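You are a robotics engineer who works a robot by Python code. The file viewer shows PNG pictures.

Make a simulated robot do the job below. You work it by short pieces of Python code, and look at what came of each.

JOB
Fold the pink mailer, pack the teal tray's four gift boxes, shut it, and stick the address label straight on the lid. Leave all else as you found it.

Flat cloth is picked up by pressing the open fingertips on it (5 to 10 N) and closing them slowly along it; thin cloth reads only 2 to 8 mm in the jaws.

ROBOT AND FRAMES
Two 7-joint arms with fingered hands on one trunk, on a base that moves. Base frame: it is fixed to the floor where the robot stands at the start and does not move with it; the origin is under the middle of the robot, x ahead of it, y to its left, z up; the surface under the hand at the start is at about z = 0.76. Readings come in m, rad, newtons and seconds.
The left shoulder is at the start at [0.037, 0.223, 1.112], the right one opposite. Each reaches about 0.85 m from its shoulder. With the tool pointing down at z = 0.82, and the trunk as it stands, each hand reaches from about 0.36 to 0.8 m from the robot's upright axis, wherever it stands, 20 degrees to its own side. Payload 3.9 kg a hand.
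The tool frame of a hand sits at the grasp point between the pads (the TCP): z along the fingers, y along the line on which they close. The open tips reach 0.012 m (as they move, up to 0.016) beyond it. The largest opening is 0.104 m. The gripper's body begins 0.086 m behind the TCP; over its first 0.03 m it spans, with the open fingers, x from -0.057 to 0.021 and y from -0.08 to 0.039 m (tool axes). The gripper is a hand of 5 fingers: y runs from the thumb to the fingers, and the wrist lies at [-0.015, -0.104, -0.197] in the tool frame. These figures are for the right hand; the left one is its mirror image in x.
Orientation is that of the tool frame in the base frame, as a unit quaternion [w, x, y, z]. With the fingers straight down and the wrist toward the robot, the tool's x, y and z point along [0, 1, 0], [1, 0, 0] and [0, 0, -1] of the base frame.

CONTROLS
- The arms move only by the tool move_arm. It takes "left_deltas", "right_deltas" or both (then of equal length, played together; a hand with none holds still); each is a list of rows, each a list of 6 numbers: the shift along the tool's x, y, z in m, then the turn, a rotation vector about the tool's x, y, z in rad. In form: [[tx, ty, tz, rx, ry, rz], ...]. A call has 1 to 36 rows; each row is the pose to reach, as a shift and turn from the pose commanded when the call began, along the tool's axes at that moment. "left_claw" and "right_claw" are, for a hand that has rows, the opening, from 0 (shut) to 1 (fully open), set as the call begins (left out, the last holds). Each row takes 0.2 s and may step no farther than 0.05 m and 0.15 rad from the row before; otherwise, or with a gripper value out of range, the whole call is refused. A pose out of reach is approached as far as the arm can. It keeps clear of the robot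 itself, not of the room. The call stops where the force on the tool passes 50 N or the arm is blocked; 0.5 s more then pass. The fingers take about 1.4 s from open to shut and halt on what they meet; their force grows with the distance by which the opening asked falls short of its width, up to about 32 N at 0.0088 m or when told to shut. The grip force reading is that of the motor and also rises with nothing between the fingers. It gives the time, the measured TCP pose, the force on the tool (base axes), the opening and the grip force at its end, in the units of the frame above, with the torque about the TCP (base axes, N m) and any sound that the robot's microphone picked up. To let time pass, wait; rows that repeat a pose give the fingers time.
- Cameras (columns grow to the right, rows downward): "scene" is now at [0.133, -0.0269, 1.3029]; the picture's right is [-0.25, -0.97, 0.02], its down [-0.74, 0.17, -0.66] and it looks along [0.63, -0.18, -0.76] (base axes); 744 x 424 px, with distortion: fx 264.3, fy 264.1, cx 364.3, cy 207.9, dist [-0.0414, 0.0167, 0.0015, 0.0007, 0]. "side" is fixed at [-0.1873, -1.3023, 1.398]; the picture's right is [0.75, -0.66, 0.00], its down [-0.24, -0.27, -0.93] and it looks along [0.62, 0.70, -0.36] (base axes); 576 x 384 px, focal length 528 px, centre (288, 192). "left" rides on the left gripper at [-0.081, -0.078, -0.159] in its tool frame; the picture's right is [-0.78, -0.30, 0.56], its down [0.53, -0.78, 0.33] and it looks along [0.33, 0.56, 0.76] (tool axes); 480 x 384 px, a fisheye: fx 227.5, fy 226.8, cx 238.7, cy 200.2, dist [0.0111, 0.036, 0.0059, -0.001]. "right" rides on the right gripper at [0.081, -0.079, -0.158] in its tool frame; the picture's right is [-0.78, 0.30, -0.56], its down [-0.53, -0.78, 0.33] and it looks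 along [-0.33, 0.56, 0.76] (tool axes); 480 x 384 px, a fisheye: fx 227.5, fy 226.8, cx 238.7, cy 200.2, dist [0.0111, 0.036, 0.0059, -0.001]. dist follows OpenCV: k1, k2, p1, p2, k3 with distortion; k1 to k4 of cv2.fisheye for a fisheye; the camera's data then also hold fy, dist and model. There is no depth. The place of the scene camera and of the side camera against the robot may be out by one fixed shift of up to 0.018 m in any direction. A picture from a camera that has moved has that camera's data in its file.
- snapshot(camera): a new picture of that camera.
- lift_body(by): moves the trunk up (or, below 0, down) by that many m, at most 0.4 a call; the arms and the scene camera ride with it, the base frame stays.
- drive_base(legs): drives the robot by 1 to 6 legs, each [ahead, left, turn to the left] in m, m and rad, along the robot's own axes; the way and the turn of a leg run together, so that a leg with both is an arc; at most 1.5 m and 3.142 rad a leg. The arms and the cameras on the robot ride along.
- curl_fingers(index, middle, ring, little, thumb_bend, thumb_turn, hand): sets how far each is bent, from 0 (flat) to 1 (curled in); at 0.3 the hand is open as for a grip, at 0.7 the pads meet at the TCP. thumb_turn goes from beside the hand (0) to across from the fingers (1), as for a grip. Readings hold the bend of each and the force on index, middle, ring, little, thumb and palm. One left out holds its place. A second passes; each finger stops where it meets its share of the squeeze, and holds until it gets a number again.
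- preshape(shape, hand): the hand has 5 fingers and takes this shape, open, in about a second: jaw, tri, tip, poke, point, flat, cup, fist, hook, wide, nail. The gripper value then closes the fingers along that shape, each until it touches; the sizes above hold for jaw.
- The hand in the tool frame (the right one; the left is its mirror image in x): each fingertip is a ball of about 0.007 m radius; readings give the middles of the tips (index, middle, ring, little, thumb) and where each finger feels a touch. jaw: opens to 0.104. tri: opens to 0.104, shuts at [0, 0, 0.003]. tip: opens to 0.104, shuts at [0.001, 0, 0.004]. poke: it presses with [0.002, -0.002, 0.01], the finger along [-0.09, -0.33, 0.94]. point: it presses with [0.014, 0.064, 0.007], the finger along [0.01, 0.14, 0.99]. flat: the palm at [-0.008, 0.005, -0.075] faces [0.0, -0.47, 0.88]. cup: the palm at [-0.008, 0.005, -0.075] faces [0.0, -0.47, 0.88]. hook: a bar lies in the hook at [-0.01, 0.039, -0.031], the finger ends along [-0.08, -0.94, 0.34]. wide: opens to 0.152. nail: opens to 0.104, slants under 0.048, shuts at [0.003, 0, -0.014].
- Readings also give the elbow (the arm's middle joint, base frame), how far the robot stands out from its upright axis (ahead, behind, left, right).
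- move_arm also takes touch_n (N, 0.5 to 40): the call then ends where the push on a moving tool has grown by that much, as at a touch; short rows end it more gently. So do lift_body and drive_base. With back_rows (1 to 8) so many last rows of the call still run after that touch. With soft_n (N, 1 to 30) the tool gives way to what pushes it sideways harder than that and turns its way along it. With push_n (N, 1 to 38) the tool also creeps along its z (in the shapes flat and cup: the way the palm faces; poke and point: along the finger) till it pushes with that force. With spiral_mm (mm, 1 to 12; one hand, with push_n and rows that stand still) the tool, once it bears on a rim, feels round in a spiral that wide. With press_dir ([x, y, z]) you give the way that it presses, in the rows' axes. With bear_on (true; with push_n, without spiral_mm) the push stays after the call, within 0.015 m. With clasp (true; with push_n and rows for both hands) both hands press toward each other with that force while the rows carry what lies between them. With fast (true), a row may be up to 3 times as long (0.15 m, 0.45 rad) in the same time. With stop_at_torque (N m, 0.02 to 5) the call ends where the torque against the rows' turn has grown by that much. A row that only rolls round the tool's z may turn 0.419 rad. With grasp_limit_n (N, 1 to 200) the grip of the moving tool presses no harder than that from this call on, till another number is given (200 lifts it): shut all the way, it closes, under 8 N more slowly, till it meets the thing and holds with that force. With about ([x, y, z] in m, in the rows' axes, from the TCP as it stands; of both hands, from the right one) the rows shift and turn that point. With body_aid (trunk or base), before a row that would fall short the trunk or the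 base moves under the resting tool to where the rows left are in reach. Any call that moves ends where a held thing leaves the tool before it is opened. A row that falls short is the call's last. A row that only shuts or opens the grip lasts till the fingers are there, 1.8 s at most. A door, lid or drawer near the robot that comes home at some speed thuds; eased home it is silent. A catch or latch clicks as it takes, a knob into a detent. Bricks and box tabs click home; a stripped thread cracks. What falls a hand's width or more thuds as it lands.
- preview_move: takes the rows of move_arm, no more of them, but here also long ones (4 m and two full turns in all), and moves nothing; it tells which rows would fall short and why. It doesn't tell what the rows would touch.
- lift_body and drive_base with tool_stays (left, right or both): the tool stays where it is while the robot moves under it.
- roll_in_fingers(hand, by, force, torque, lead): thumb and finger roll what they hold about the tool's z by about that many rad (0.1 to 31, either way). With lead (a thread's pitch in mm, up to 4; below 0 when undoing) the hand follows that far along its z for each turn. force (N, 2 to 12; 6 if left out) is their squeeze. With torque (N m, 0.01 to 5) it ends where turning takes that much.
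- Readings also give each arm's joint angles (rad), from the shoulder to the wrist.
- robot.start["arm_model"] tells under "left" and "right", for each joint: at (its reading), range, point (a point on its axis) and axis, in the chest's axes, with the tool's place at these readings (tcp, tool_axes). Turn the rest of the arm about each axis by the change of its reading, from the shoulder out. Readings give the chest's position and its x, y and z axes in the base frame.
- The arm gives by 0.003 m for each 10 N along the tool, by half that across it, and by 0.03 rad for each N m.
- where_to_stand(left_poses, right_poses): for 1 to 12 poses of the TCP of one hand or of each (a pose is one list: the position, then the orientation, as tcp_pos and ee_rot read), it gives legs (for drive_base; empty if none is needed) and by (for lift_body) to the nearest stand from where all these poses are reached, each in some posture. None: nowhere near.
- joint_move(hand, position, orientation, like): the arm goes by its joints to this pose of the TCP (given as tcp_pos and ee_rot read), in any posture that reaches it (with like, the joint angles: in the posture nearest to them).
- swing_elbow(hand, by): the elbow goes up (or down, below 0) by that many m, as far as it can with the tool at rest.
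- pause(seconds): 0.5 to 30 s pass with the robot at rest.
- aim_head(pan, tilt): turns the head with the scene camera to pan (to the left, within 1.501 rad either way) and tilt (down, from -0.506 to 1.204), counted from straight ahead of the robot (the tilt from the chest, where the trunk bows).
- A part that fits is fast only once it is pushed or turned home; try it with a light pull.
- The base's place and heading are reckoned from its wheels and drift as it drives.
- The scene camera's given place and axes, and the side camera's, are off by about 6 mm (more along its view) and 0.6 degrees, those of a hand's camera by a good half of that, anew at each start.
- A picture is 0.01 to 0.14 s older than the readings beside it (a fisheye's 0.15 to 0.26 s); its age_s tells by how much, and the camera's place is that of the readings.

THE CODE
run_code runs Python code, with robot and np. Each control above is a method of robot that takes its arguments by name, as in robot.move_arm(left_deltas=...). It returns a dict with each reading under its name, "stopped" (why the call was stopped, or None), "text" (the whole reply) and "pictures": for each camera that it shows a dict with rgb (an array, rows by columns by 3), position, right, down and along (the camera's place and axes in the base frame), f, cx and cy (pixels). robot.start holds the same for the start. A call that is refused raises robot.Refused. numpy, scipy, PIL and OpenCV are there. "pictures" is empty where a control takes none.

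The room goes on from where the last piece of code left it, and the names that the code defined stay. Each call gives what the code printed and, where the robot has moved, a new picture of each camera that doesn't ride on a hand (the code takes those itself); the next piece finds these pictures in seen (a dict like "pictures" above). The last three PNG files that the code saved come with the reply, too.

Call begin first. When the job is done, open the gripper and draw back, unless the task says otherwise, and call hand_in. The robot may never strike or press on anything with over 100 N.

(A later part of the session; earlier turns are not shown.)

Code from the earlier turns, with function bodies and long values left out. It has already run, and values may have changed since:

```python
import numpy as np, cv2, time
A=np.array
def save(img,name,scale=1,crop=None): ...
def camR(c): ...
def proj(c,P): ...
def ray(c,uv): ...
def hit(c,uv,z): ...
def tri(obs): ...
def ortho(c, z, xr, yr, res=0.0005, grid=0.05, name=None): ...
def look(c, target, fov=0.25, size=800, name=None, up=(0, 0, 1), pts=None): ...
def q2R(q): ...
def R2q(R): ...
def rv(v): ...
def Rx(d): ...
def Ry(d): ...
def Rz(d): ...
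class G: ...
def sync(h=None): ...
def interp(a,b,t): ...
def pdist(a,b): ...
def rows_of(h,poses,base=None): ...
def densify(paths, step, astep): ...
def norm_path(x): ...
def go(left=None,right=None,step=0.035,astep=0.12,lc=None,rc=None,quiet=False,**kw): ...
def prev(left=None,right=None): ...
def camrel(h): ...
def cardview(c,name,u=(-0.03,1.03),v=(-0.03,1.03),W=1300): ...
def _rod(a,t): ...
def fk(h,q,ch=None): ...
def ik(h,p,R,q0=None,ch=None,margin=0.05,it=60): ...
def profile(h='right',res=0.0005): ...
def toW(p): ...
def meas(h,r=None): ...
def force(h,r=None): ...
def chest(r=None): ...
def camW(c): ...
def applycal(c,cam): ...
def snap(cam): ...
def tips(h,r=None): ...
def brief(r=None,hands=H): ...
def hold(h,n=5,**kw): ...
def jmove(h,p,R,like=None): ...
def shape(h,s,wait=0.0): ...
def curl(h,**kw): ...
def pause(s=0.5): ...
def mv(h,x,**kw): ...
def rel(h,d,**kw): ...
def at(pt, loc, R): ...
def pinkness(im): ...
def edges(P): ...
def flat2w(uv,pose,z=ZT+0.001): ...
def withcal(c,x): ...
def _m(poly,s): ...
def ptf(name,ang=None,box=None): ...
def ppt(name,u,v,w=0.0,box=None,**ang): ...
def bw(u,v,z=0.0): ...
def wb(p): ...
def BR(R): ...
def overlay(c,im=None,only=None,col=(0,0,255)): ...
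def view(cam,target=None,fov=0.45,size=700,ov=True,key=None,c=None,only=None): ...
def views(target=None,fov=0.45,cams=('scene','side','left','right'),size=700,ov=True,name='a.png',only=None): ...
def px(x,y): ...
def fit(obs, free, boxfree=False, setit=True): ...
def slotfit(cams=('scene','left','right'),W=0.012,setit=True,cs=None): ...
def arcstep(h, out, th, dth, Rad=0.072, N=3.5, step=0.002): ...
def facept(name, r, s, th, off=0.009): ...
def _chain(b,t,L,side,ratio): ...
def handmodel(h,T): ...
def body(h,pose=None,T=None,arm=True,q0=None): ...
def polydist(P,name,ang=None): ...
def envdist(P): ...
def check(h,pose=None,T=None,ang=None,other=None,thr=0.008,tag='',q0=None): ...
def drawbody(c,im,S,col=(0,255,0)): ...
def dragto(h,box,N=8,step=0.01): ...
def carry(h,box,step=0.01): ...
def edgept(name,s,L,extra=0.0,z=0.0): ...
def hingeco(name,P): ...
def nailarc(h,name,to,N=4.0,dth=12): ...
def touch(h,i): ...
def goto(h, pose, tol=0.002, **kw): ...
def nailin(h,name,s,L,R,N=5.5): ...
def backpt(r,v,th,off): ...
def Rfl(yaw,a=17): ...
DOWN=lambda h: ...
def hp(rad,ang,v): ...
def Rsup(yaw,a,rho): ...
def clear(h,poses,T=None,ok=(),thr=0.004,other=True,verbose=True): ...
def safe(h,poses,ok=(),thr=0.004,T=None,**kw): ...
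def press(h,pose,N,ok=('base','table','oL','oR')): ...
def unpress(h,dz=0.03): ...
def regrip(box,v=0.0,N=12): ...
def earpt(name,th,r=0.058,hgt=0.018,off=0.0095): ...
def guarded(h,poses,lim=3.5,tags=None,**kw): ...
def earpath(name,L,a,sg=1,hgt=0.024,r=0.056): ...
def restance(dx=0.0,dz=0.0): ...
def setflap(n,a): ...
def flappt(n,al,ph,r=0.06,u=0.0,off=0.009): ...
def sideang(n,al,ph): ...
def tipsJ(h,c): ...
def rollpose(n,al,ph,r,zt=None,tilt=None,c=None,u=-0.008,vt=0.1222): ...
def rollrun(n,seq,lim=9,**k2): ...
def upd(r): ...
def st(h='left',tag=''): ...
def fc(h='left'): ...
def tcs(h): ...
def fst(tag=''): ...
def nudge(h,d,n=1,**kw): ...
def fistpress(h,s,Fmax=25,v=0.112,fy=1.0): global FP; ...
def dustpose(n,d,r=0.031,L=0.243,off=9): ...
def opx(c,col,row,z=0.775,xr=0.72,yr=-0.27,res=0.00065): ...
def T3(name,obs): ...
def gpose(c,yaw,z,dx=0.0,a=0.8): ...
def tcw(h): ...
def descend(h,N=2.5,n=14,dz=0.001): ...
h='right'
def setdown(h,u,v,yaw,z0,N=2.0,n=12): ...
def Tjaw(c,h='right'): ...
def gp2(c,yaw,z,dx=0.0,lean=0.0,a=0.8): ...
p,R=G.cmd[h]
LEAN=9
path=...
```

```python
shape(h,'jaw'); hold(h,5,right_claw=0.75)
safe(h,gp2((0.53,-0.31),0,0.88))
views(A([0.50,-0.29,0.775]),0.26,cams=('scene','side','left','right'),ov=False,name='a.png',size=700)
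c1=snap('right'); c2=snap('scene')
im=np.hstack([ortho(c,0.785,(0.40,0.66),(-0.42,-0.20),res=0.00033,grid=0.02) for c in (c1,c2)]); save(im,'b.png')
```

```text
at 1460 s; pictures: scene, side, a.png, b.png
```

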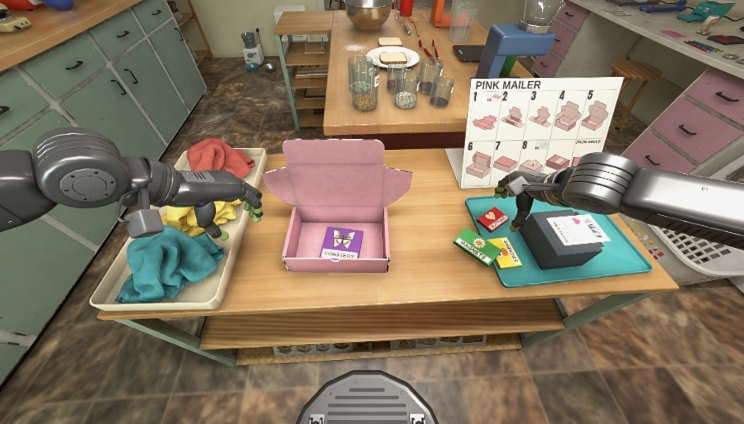

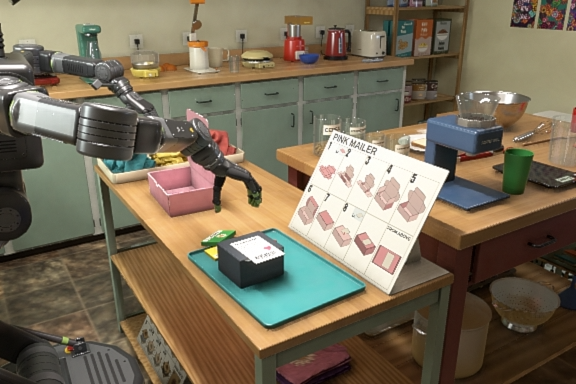

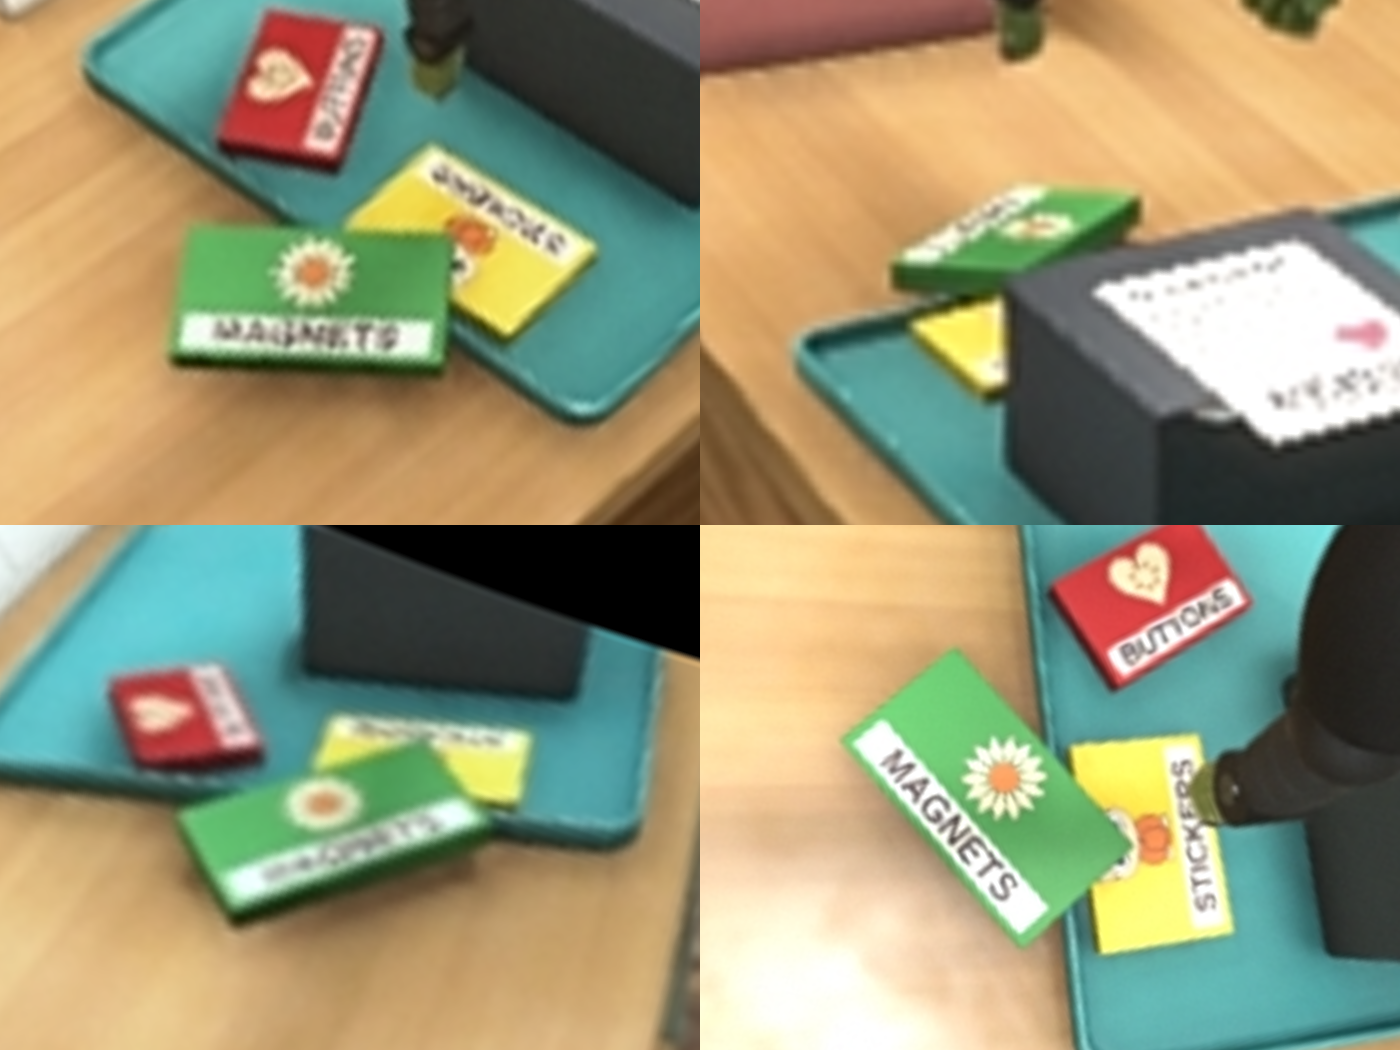

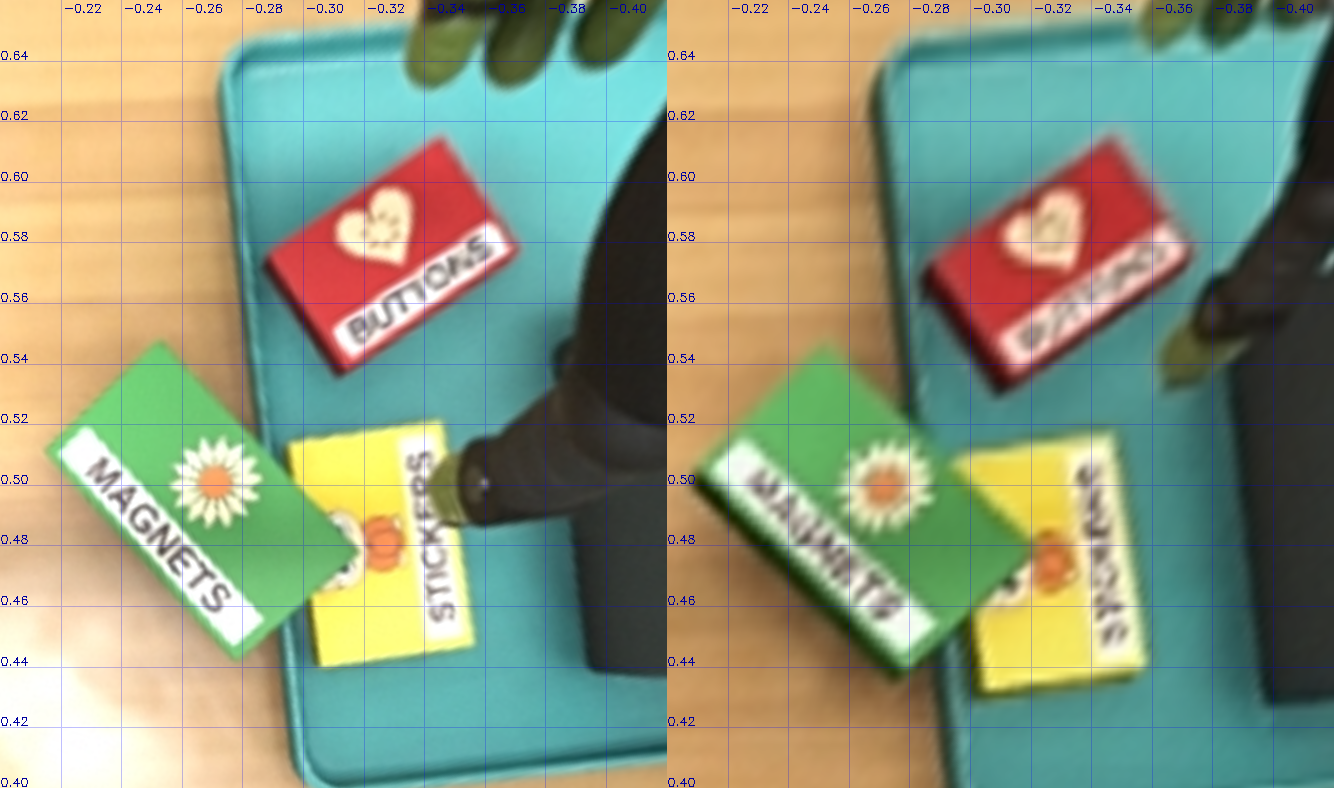

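```python
C=[]
for o in ([(188,225),(178,812),(957,648)],[(170,355),(232,908),(842,742)],[(444,365),(492,818),(1025,946)],[(453,233),(430,740),(1136,848)]):
    p,e=tri([px(*q) for q in o]); print(p,e); C.append(p)
C=A(C); cg=C.mean(0); ex=(C[0]+C[1]-C[2]-C[3])/2; ey=(C[0]+C[3]-C[1]-C[2])/2; print(cg,np.linalg.norm(ex),np.linalg.norm(ey),ex,ey)
ex/=np.linalg.norm(ex); ey/=np.linalg.norm(ey); n=np.cross(ey,ex); print(n, np.degrees(np.arctan2(ey[1],ey[0])))
```

```text
[ 0.553  -0.2548  0.7751] [0.0013, 0.0011, 0.0015]
[ 0.5161 -0.2152  0.7669] [0.0016, 0.0016, 0.0013]
[ 0.4425 -0.2815  0.7776] [0.0017, 0.0011, 0.0011]
[ 0.4782 -0.321   0.7838] [0.0022, 0.0011, 0.0012]
[ 0.4975 -0.2681  0.7758] 0.09996731835387959 0.05413379855351857 [ 0.0742  0.0663 -0.0098] [ 0.0363 -0.0395  0.0072]
[-0.0166  0.1637  0.9864] -47.45760604115205
at 1460 s; pictures: none, as the robot has not moved
```

```python
hold(h,6,right_claw=0.15,grasp_limit_n=12)
Pd=gp2((0.500,-0.262),0,0.797,0.003)
safe(h,[gp2((0.500,-0.262),0,0.84,0.003),Pd],ok=('tray',),step=0.02)
r=descend(h,N=1.5,n=16)
r=mv(h,(G.cmd[h][0]+A([0.0,0.055,0]),G.cmd[h][1]),step=0.004,push_n=3,quiet=True); st(h,'dragged'); print(tcw(h))
unpress(h,0.03)
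safe(h,gp2((0.53,-0.25),0,0.87),rc=0.7)
c1=snap('right'); c2=snap('scene')
im=np.hstack([ortho(c,0.771,(0.40,0.66),(-0.36,-0.12),res=0.00035,grid=0.02) for c in (c1,c2)]); save(im,'b.png')
```

```text
down [ 0.5    -0.2584  0.793 ] [0.0, 2.5, 0.7, 0.0, 0.0, 0.1] [0.7 0.4 2.7] [None, [0.5123, -0.2738, 0.7819], [0.5148, -0.2875, 0.7849], None, None]
dragged w 0.0166 [0.0, 0.3, 0.0, 0.1, 0.0, 0.1] [-0.4 -0.1  0.8] tcp [-0.0006 -0.2731  0.0241] [] None
[]
at 1474 s; pictures: scene, side, b.png
```

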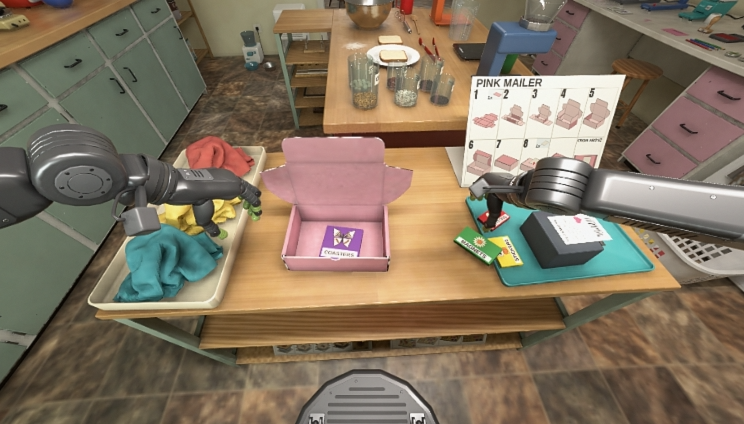

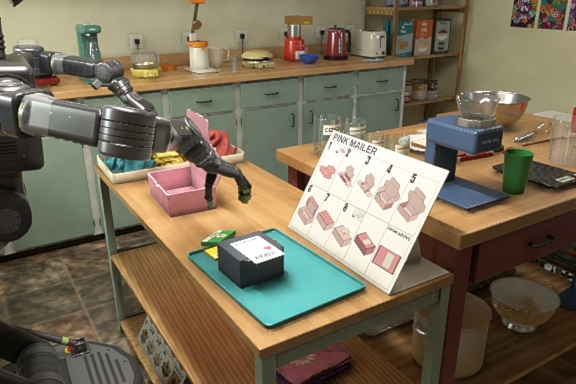

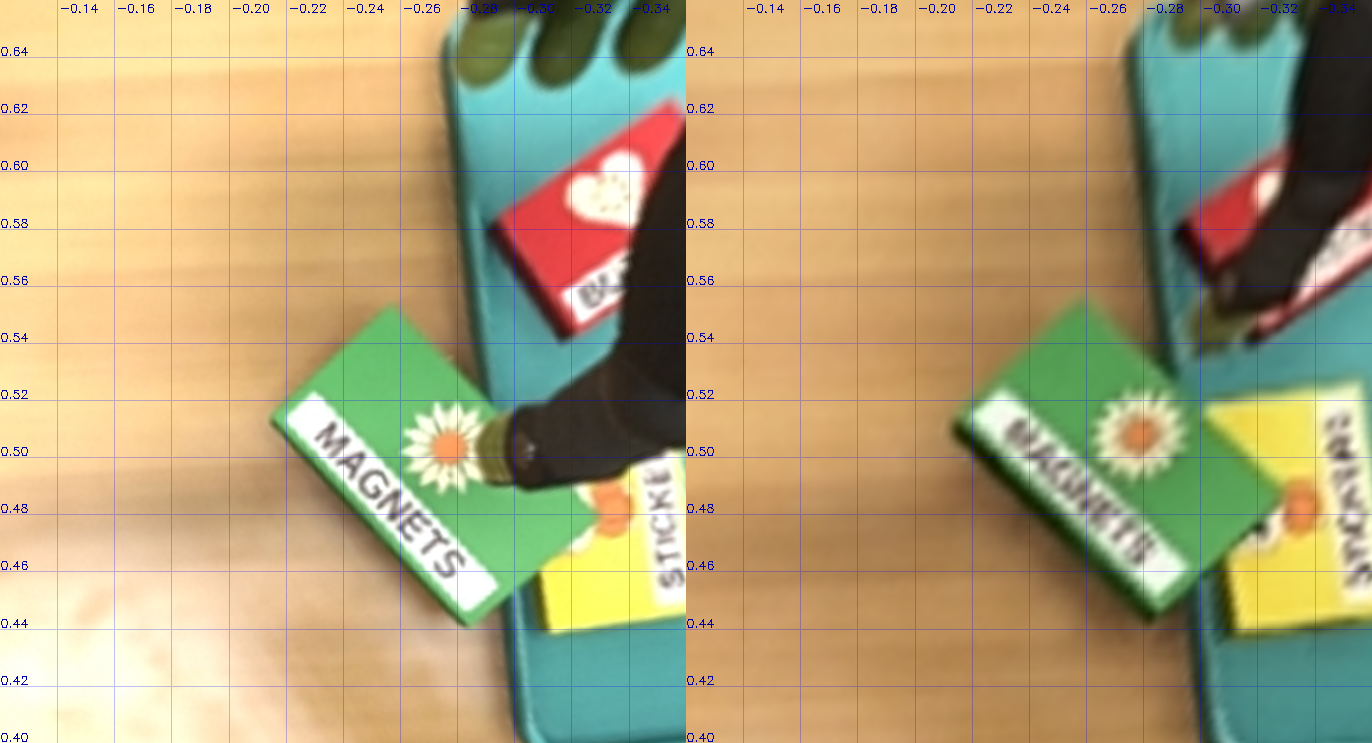

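```python
ey2=ey-ex*(ey@ex); ey2/=np.linalg.norm(ey2); Rg=np.stack([ex,ey2,np.cross(ex,ey2)],1); print(Rg)
hold(h,3,right_claw=0.72)
pg=cg-0.005*ex
safe(h,[(pg+A([0,0,0.07]),Rg),(pg+A([0,0,0.012]),Rg)],ok=('tray',),step=0.015); st(h,'low'); print(tips(h))
r=descend(h,N=1.2,n=16); print(tips(h))
views(cg,0.2,cams=('scene','side','left','right'),ov=False,name='a.png',size=700)
```

```text
[[ 0.7424  0.6697  0.0166]
 [ 0.6628 -0.7307 -0.1637]
 [-0.0976  0.1325 -0.9864]]
low w 0.0736 [0.0, 0.0, 0.1, 0.1, 0.0, 0.0] [-0.3  0.6 -0.2] tcp [-0.0076 -0.3401  0.0276] [] None
[[ 0.5267 -0.2989  0.7894]
 [ 0.5149 -0.3099  0.7894]
 [ 0.5027 -0.322   0.7963]
 [ 0.4928 -0.3302  0.811 ]
 [ 0.4626 -0.2381  0.7786]]
down [ 0.493  -0.2722  0.7772] [0.0, 1.3, 0.0, 0.0, 0.0, 0.1] [-1.1 -0.1  1.2] [None, [0.5181, -0.3107, 0.772], None, None, None]
[[ 0.5267 -0.3008  0.7792]
 [ 0.5149 -0.3118  0.7792]
 [ 0.5027 -0.3238  0.7861]
 [ 0.4927 -0.3319  0.8008]
 [ 0.4629 -0.2398  0.768 ]]
at 1484 s; pictures: scene, side, a.png
```

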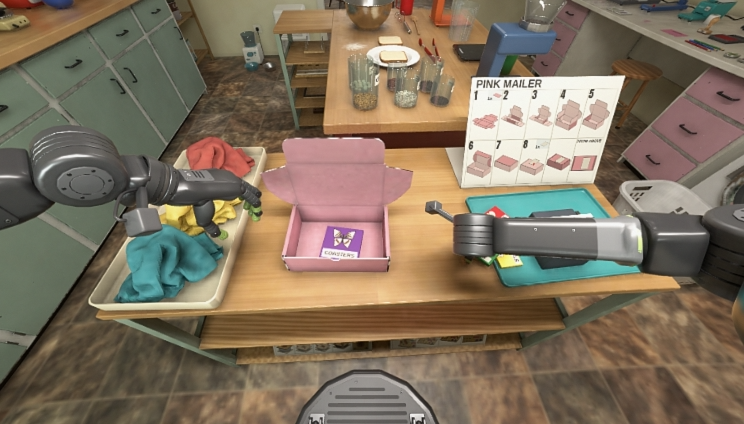

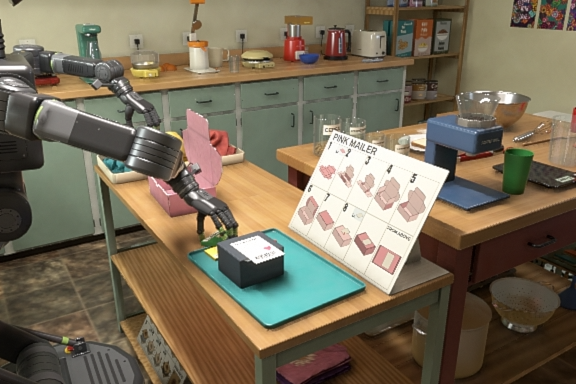

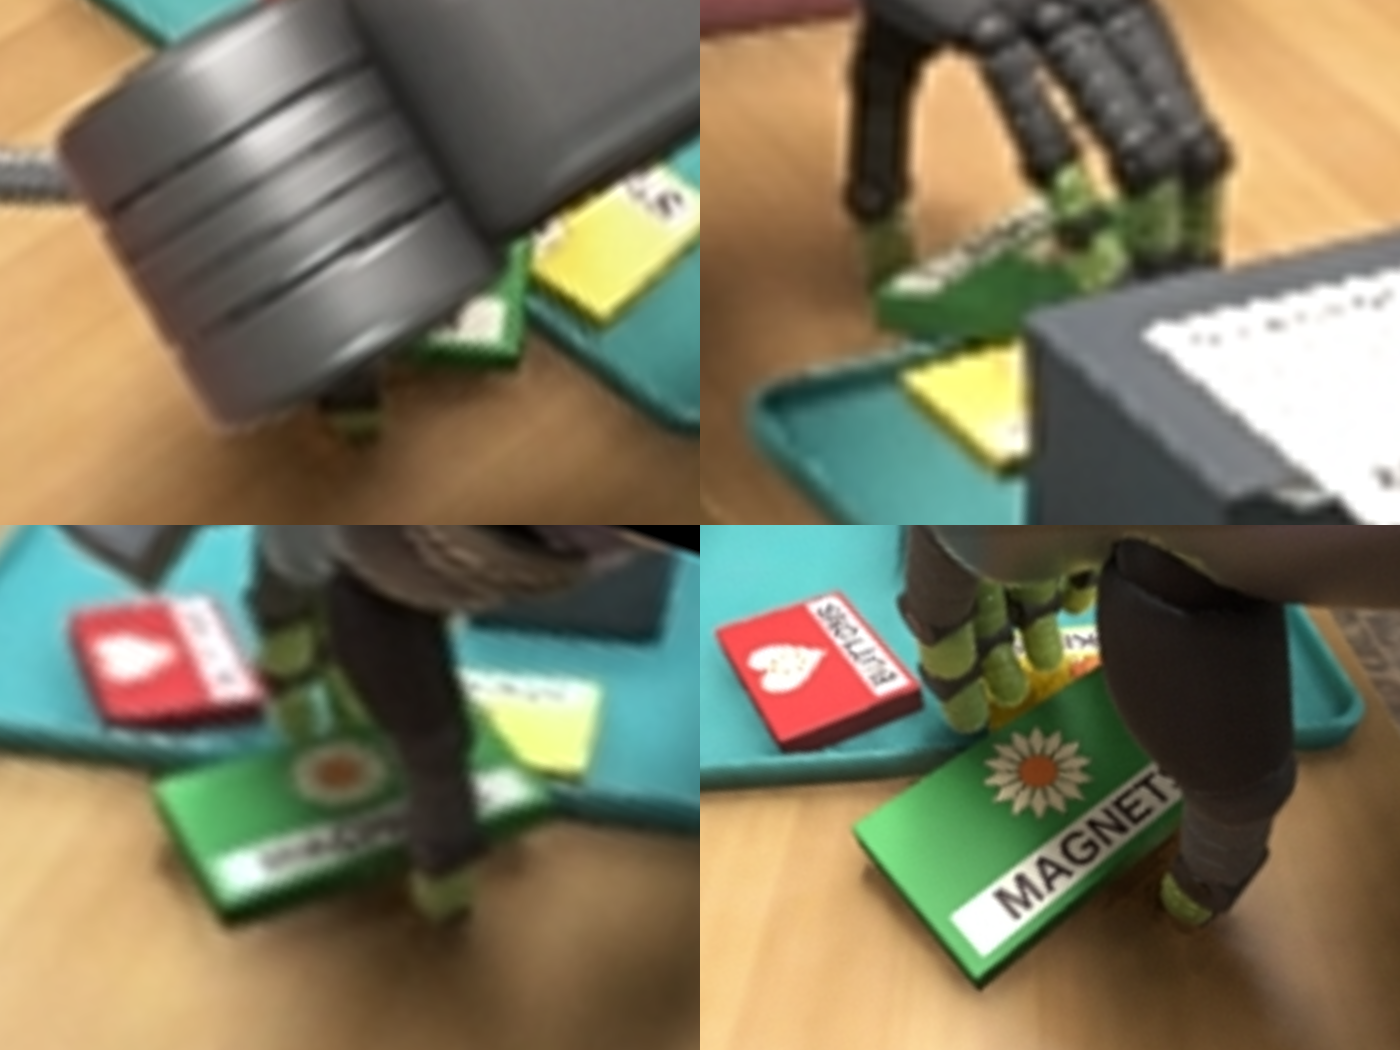

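```python
nudge(h,[0,0,0.002]); r=hold(h,9,right_claw=0.25,grasp_limit_n=14); st(h,'closed'); print(tips(h)); print(tcw(h))
views(cg,0.2,cams=('left','right'),ov=False,name='a.png',size=700)
```

```text
closed w 0.0491 [8.9, 5.2, 2.3, 0.0, 12.8, 0.0] [ 1.4 -1.5  2. ] tcp [-0.0076 -0.3433  0.0206] [0.0303, 0.0264, 0.0272, None, -0.0269] None
[[ 0.5194 -0.2945  0.7799]
 [ 0.5052 -0.3048  0.7817]
 [ 0.4944 -0.3148  0.7878]
 [ 0.4793 -0.3195  0.7997]
 [ 0.4719 -0.2503  0.7733]]
[[0.518, -0.2926, 0.7767], [0.5021, -0.3011, 0.7809], [0.4909, -0.3113, 0.7874], None, [0.4748, -0.2544, 0.7739]]
at 1487 s; pictures: scene, side, a.png
```

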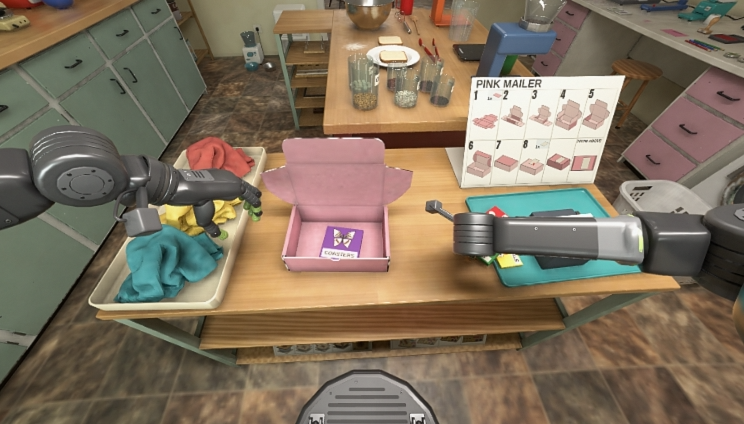

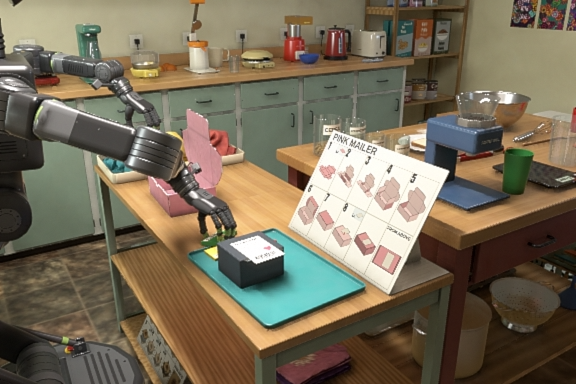

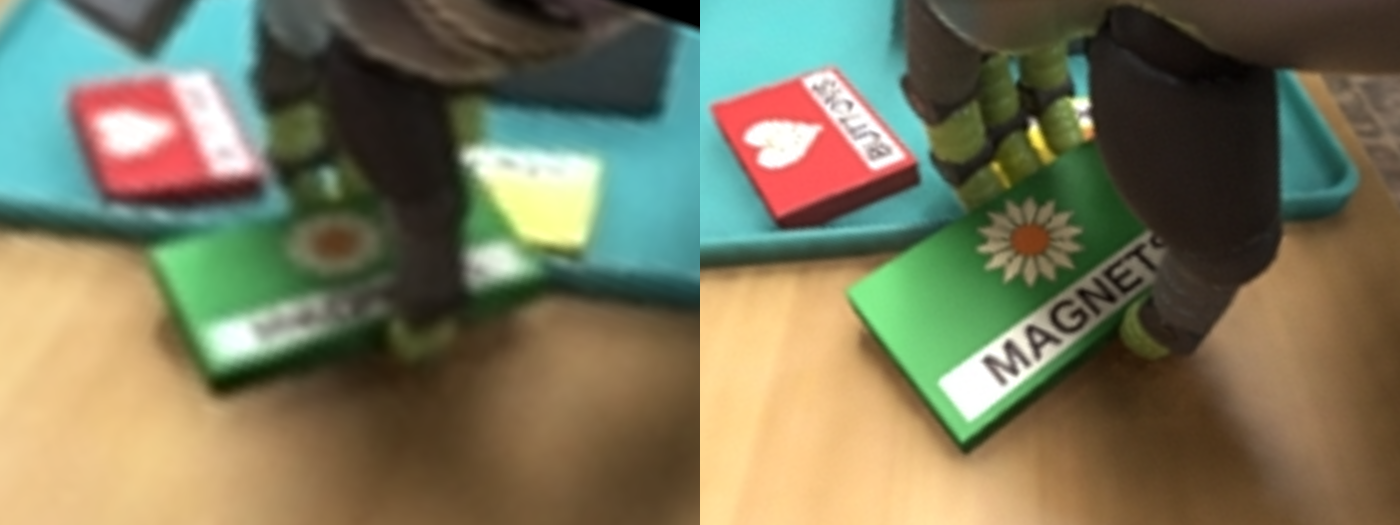

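```python
def tloc(h):
    return [None if t is None else list(np.round(t,4)) for t in (G.r.get(h+'_touch') or [])]
def gstat(h,tag=''):
    print(tag,'w %.4f'%G.r[h+'_gripper_width'],G.r[h+'_finger forces'],np.round(force(h),1),'touch z',[None if t is None else round(t[2],4) for t in (G.r.get(h+'_touch') or [])],'tips z',A(G.r[h+'_fingertips'])[:,2])
nudge(h,[0,0,0.012],3); gstat(h,'12')
mv(h,[(G.cmd[h][0]+A([0,0.04,0.005]),Rg),gp2((0.49,-0.19),-30,0.795)],step=0.012,astep=0.05,quiet=True); gstat(h,'level')
c1=snap('right'); pause(3); gstat(h,'3s'); c2=snap('right')
save(np.hstack([c1['rgb'][60:330,90:390],c2['rgb'][60:330,90:390]]),'b.png',2.4)
views(meas(h)[0],0.2,cams=('side','left'),ov=False,name='a.png',size=700)
```

```text
12 w 0.0479 [7.5, 4.6, 1.6, 0.1, 13.9, 0.0] [-0.   0.2 -0.2] touch z [0.0041, 0.0037, -0.0002, None, 0.0029] tips z [ 0.0042  0.0041 -0.0004 -0.0116  0.0024]
level w 0.0480 [7.2, 5.2, 1.3, 0.0, 13.5, 0.0] [ 0.7 -0.1 -0.6] touch z [0.0051, 0.0034, 0.0, None, 0.0028] tips z [ 0.0034  0.0041 -0.0004 -0.0116  0.0029]
3s w 0.0483 [7.7, 4.6, 0.9, 0.1, 13.3, 0.0] [ 0.2  0.4 -0.5] touch z [0.0047, 0.0037, 0.0007, None, 0.0028] tips z [ 0.0034  0.0035 -0.0004 -0.0116  0.0031]
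at 1494 s; pictures: scene, side, b.png, a.png
```

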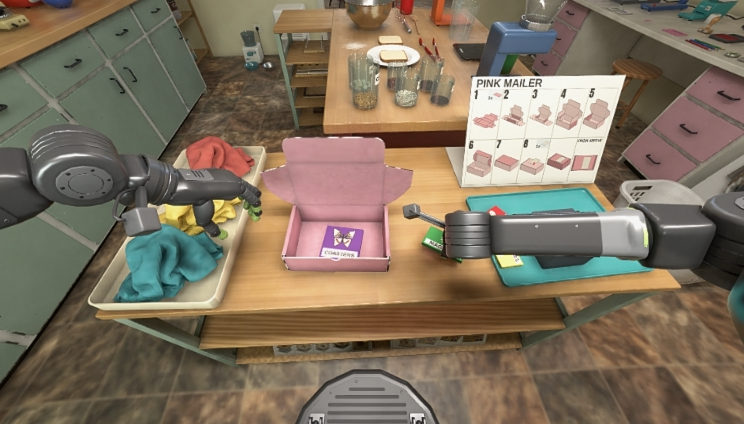

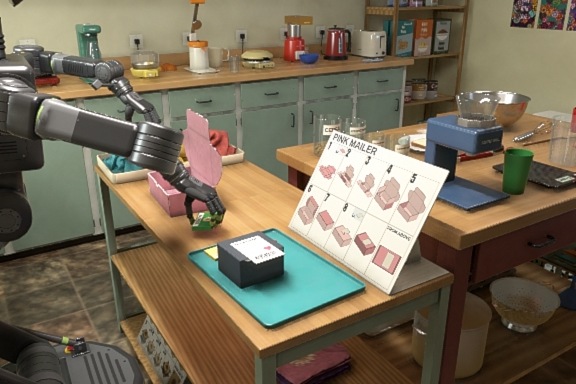

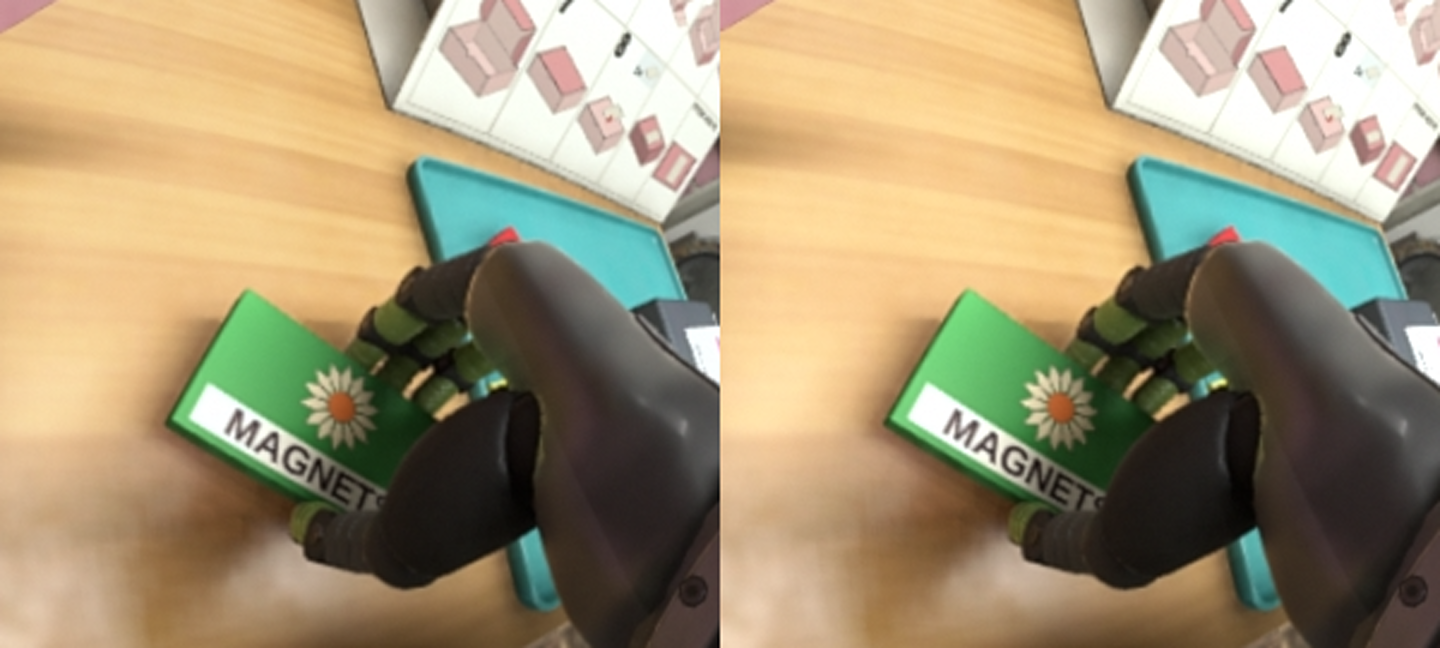

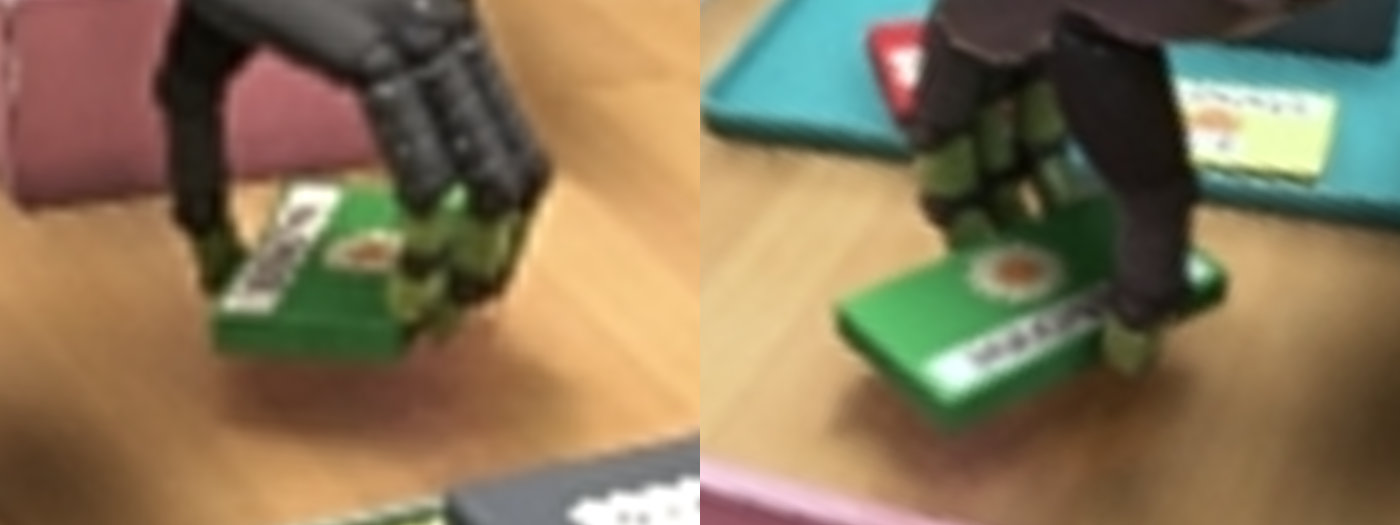

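```python
R0=Rfl(0,0.8)
path=[gp2((0.485,-0.17),-10,0.86),(bw(-0.02,-0.12,0.102),R0),(bw(-0.015,-0.008,0.102),R0),(bw(0.0,-0.005,0.075),R0),(bw(0.003,-0.005,0.045),R0)]
print(clear(h,path))
safe(h,path,step=0.02,astep=0.06); gstat(h,'in')
views(bw(0,0,0.03),0.28,name='a.png',ov=False,cams=('scene','side','left','right'))
```

```text
clear right lid-middle1 5, B-middle2 9
True
in w 0.0479 [7.4, 5.3, 1.0, 0.1, 13.5, 0.0] [ 0.4 -0.5 -0.5] touch z [0.0038, 0.0033, 0.0, None, 0.0032] tips z [ 0.0035  0.004  -0.0004 -0.0116  0.0031]
at 1499 s; pictures: scene, side, a.png
```

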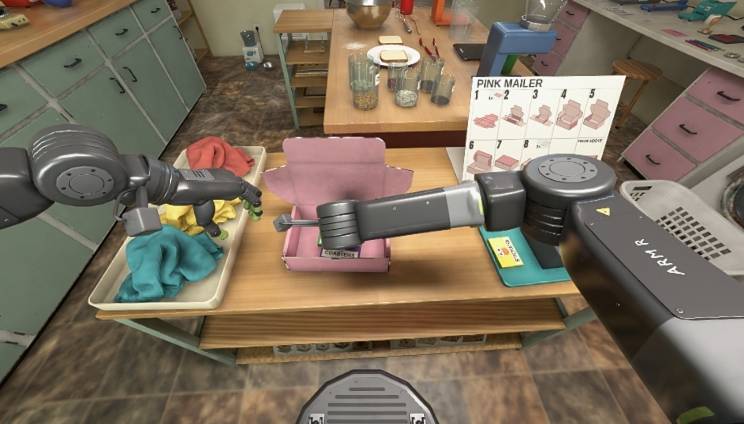

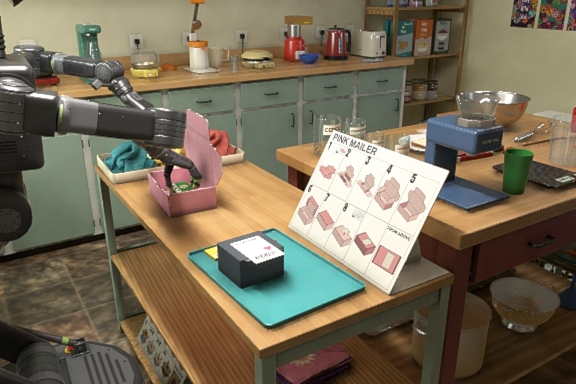

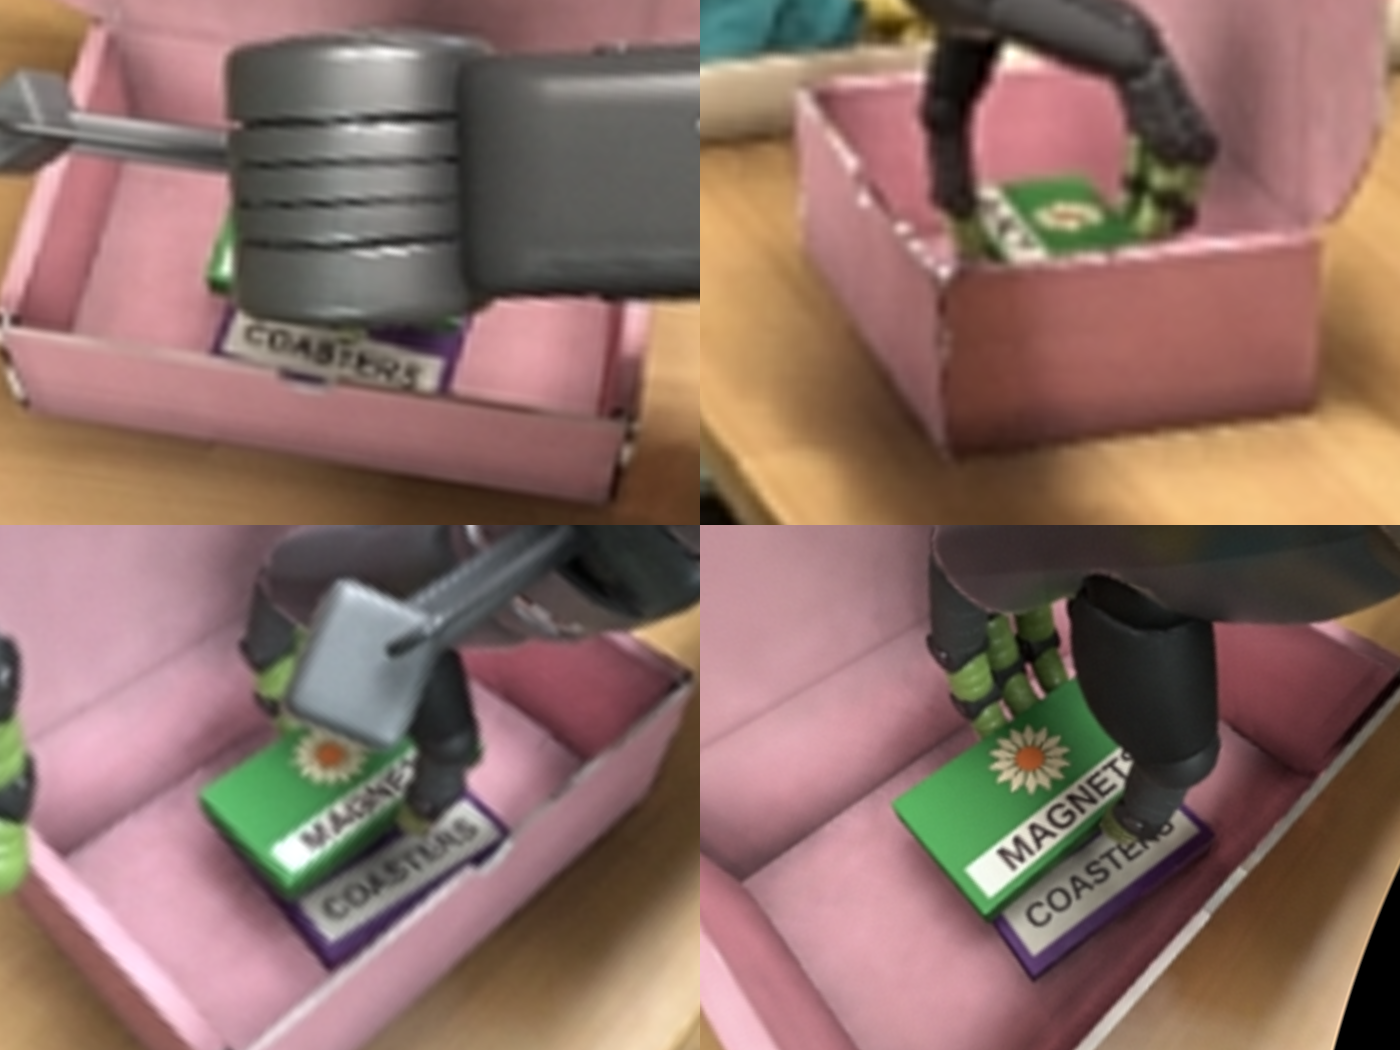

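```python
def lower(h,N=1.8,n=12):
    f0=force(h)[2]; out=[]
    for i in range(n):
        nudge(h,[0,0,-0.001]); f=force(h)[2]; out.append((round(wb(meas(h)[0])[2],4),round(f,1)))
        if f-f0>N and f>N*0.7: break
    print(out,G.r[h+'_finger forces'])
goto(h,(bw(0.001,-0.005,0.030),R0),step=0.006); lower(h)
nudge(h,[0,0,0.001]); hold(h,5,right_claw=0.62); gstat(h,'open')
goto(h,[(bw(0.001,-0.005,0.036),R0),(bw(-0.008,-0.005,0.06),R0),(bw(-0.02,-0.005,0.105),R0)],step=0.012); gstat(h,'out')
views(bw(0,0,0.02),0.28,name='a.png',ov=False,cams=('left','right'))
Pr=gpose((0.5826,-0.3368),35,0.84,dx=0.003)
safe(h,[(bw(-0.02,-0.16,0.105),R0),(A([0.53,-0.28,0.87]),Pr[1]),Pr],rc=0.65)
c1=snap('right'); save(ortho(c1,0.775,(0.42,0.68),(-0.44,-0.24),res=0.0003,grid=0.02),'b.png')
```

```text
[(np.float64(0.0308), np.float64(-0.8)), (np.float64(0.0283), np.float64(-0.2)), (np.float64(0.0291), np.float64(-0.3)), (np.float64(0.0265), np.float64(-1.3)), (np.float64(0.0265), np.float64(1.0)), (np.float64(0.0263), np.float64(2.4))] [7.9, 5.0, 1.0, 0.1, 16.9, 0.0]
open w 0.0657 [0.0, 1.5, 0.0, 0.1, 0.1, 0.0] [-0.6  0.2  1.7] touch z [None, 0.012, None, None, None] tips z [ 0.0026  0.0037  0.0001 -0.0126  0.0016]
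out w 0.0640 [0.1, 0.0, 0.1, 0.0, 0.0, 0.0] [ 0.  -0.1  0.4] touch z [] tips z [ 0.0038  0.0037  0.0001 -0.0126  0.0033]
at 1511 s; pictures: scene, side, a.png, b.png
```

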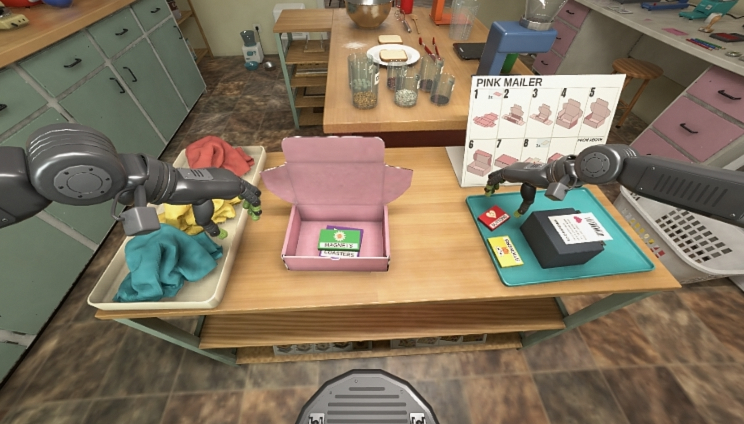

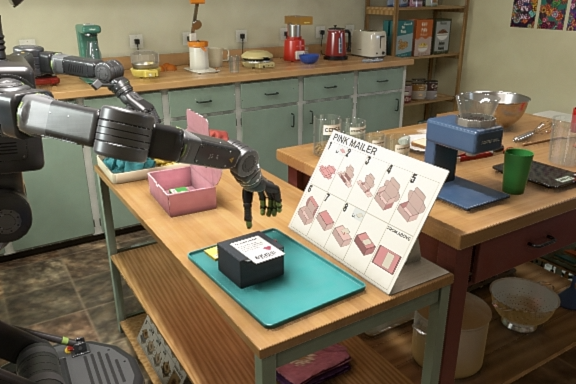

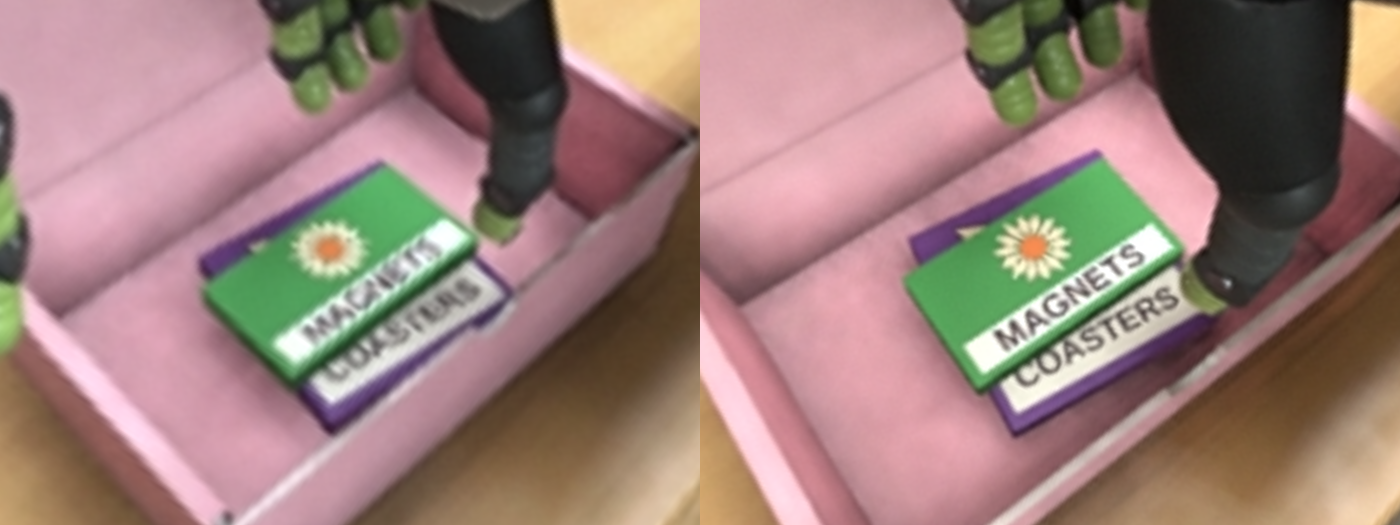

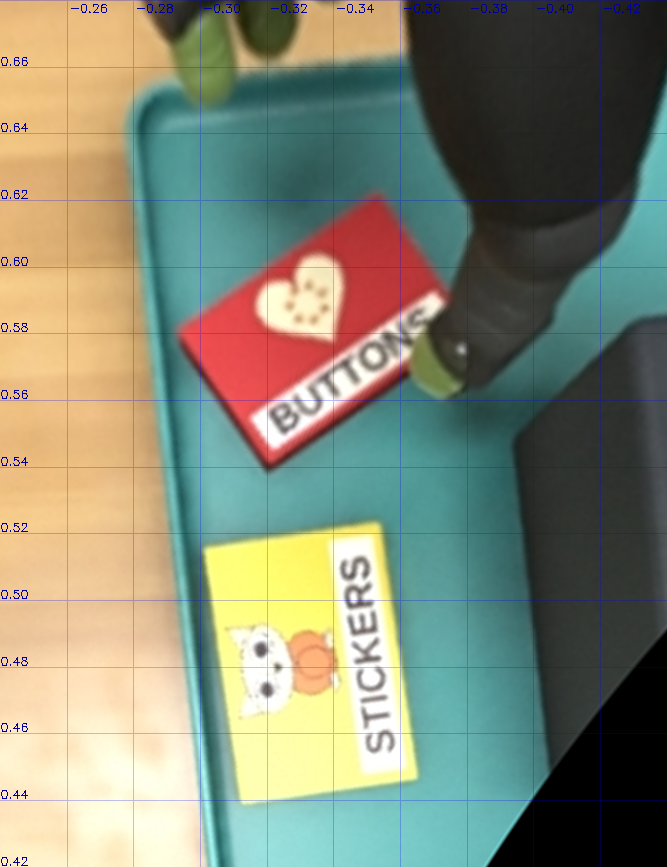

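```python
c=(0.582,-0.337)
safe(h,gpose(c,35,0.781,dx=0.003),ok=('tray',),step=0.015); gstat(h,'low')
descend(h,N=1.2,n=10); print(tips(h)[:,2])
nudge(h,[0,0,0.001]); hold(h,9,right_claw=0.2,grasp_limit_n=14); gstat(h,'closed'); print(tcw(h))
nudge(h,[0,0,0.02],4); gstat(h,'20')
views(meas(h)[0],0.2,cams=('scene','right'),ov=False,name='a.png',size=700)
```

```text
low w 0.0675 [0.0, 0.1, 0.0, 0.0, 0.1, 0.0] [-0.1 -0.6 -0.2] touch z [] tips z [ 0.0038  0.0042  0.0005 -0.0132  0.0036]
down [ 0.5809 -0.334   0.776 ] [0.1, 0.1, 0.0, 0.0, 2.0, 0.0] [ 0.6 -0.3  2.7] [None, None, None, None, [0.5405, -0.3575, 0.7639]]
[0.7729 0.7725 0.7762 0.79   0.7717]
closed w 0.0414 [8.8, 4.2, 2.0, 0.0, 16.0, 0.0] [-0.4  0.8  1. ] touch z [0.0037, 0.0041, 0.0011, None, 0.0041] tips z [ 0.0034  0.0038 -0.0007 -0.0128  0.0028]
[[0.5941, -0.3185, 0.7739], [0.6035, -0.3324, 0.7736], [0.6137, -0.3461, 0.7766], None, [0.5563, -0.3529, 0.7728]]
20 w 0.0411 [8.1, 4.2, 2.5, 0.0, 14.9, 0.0] [-0.5  0.4 -0.4] touch z [0.0033, 0.0041, 0.002, None, 0.0032] tips z [ 0.0034  0.0038 -0.0005 -0.0128  0.0031]
at 1521 s; pictures: scene, side, a.png
```

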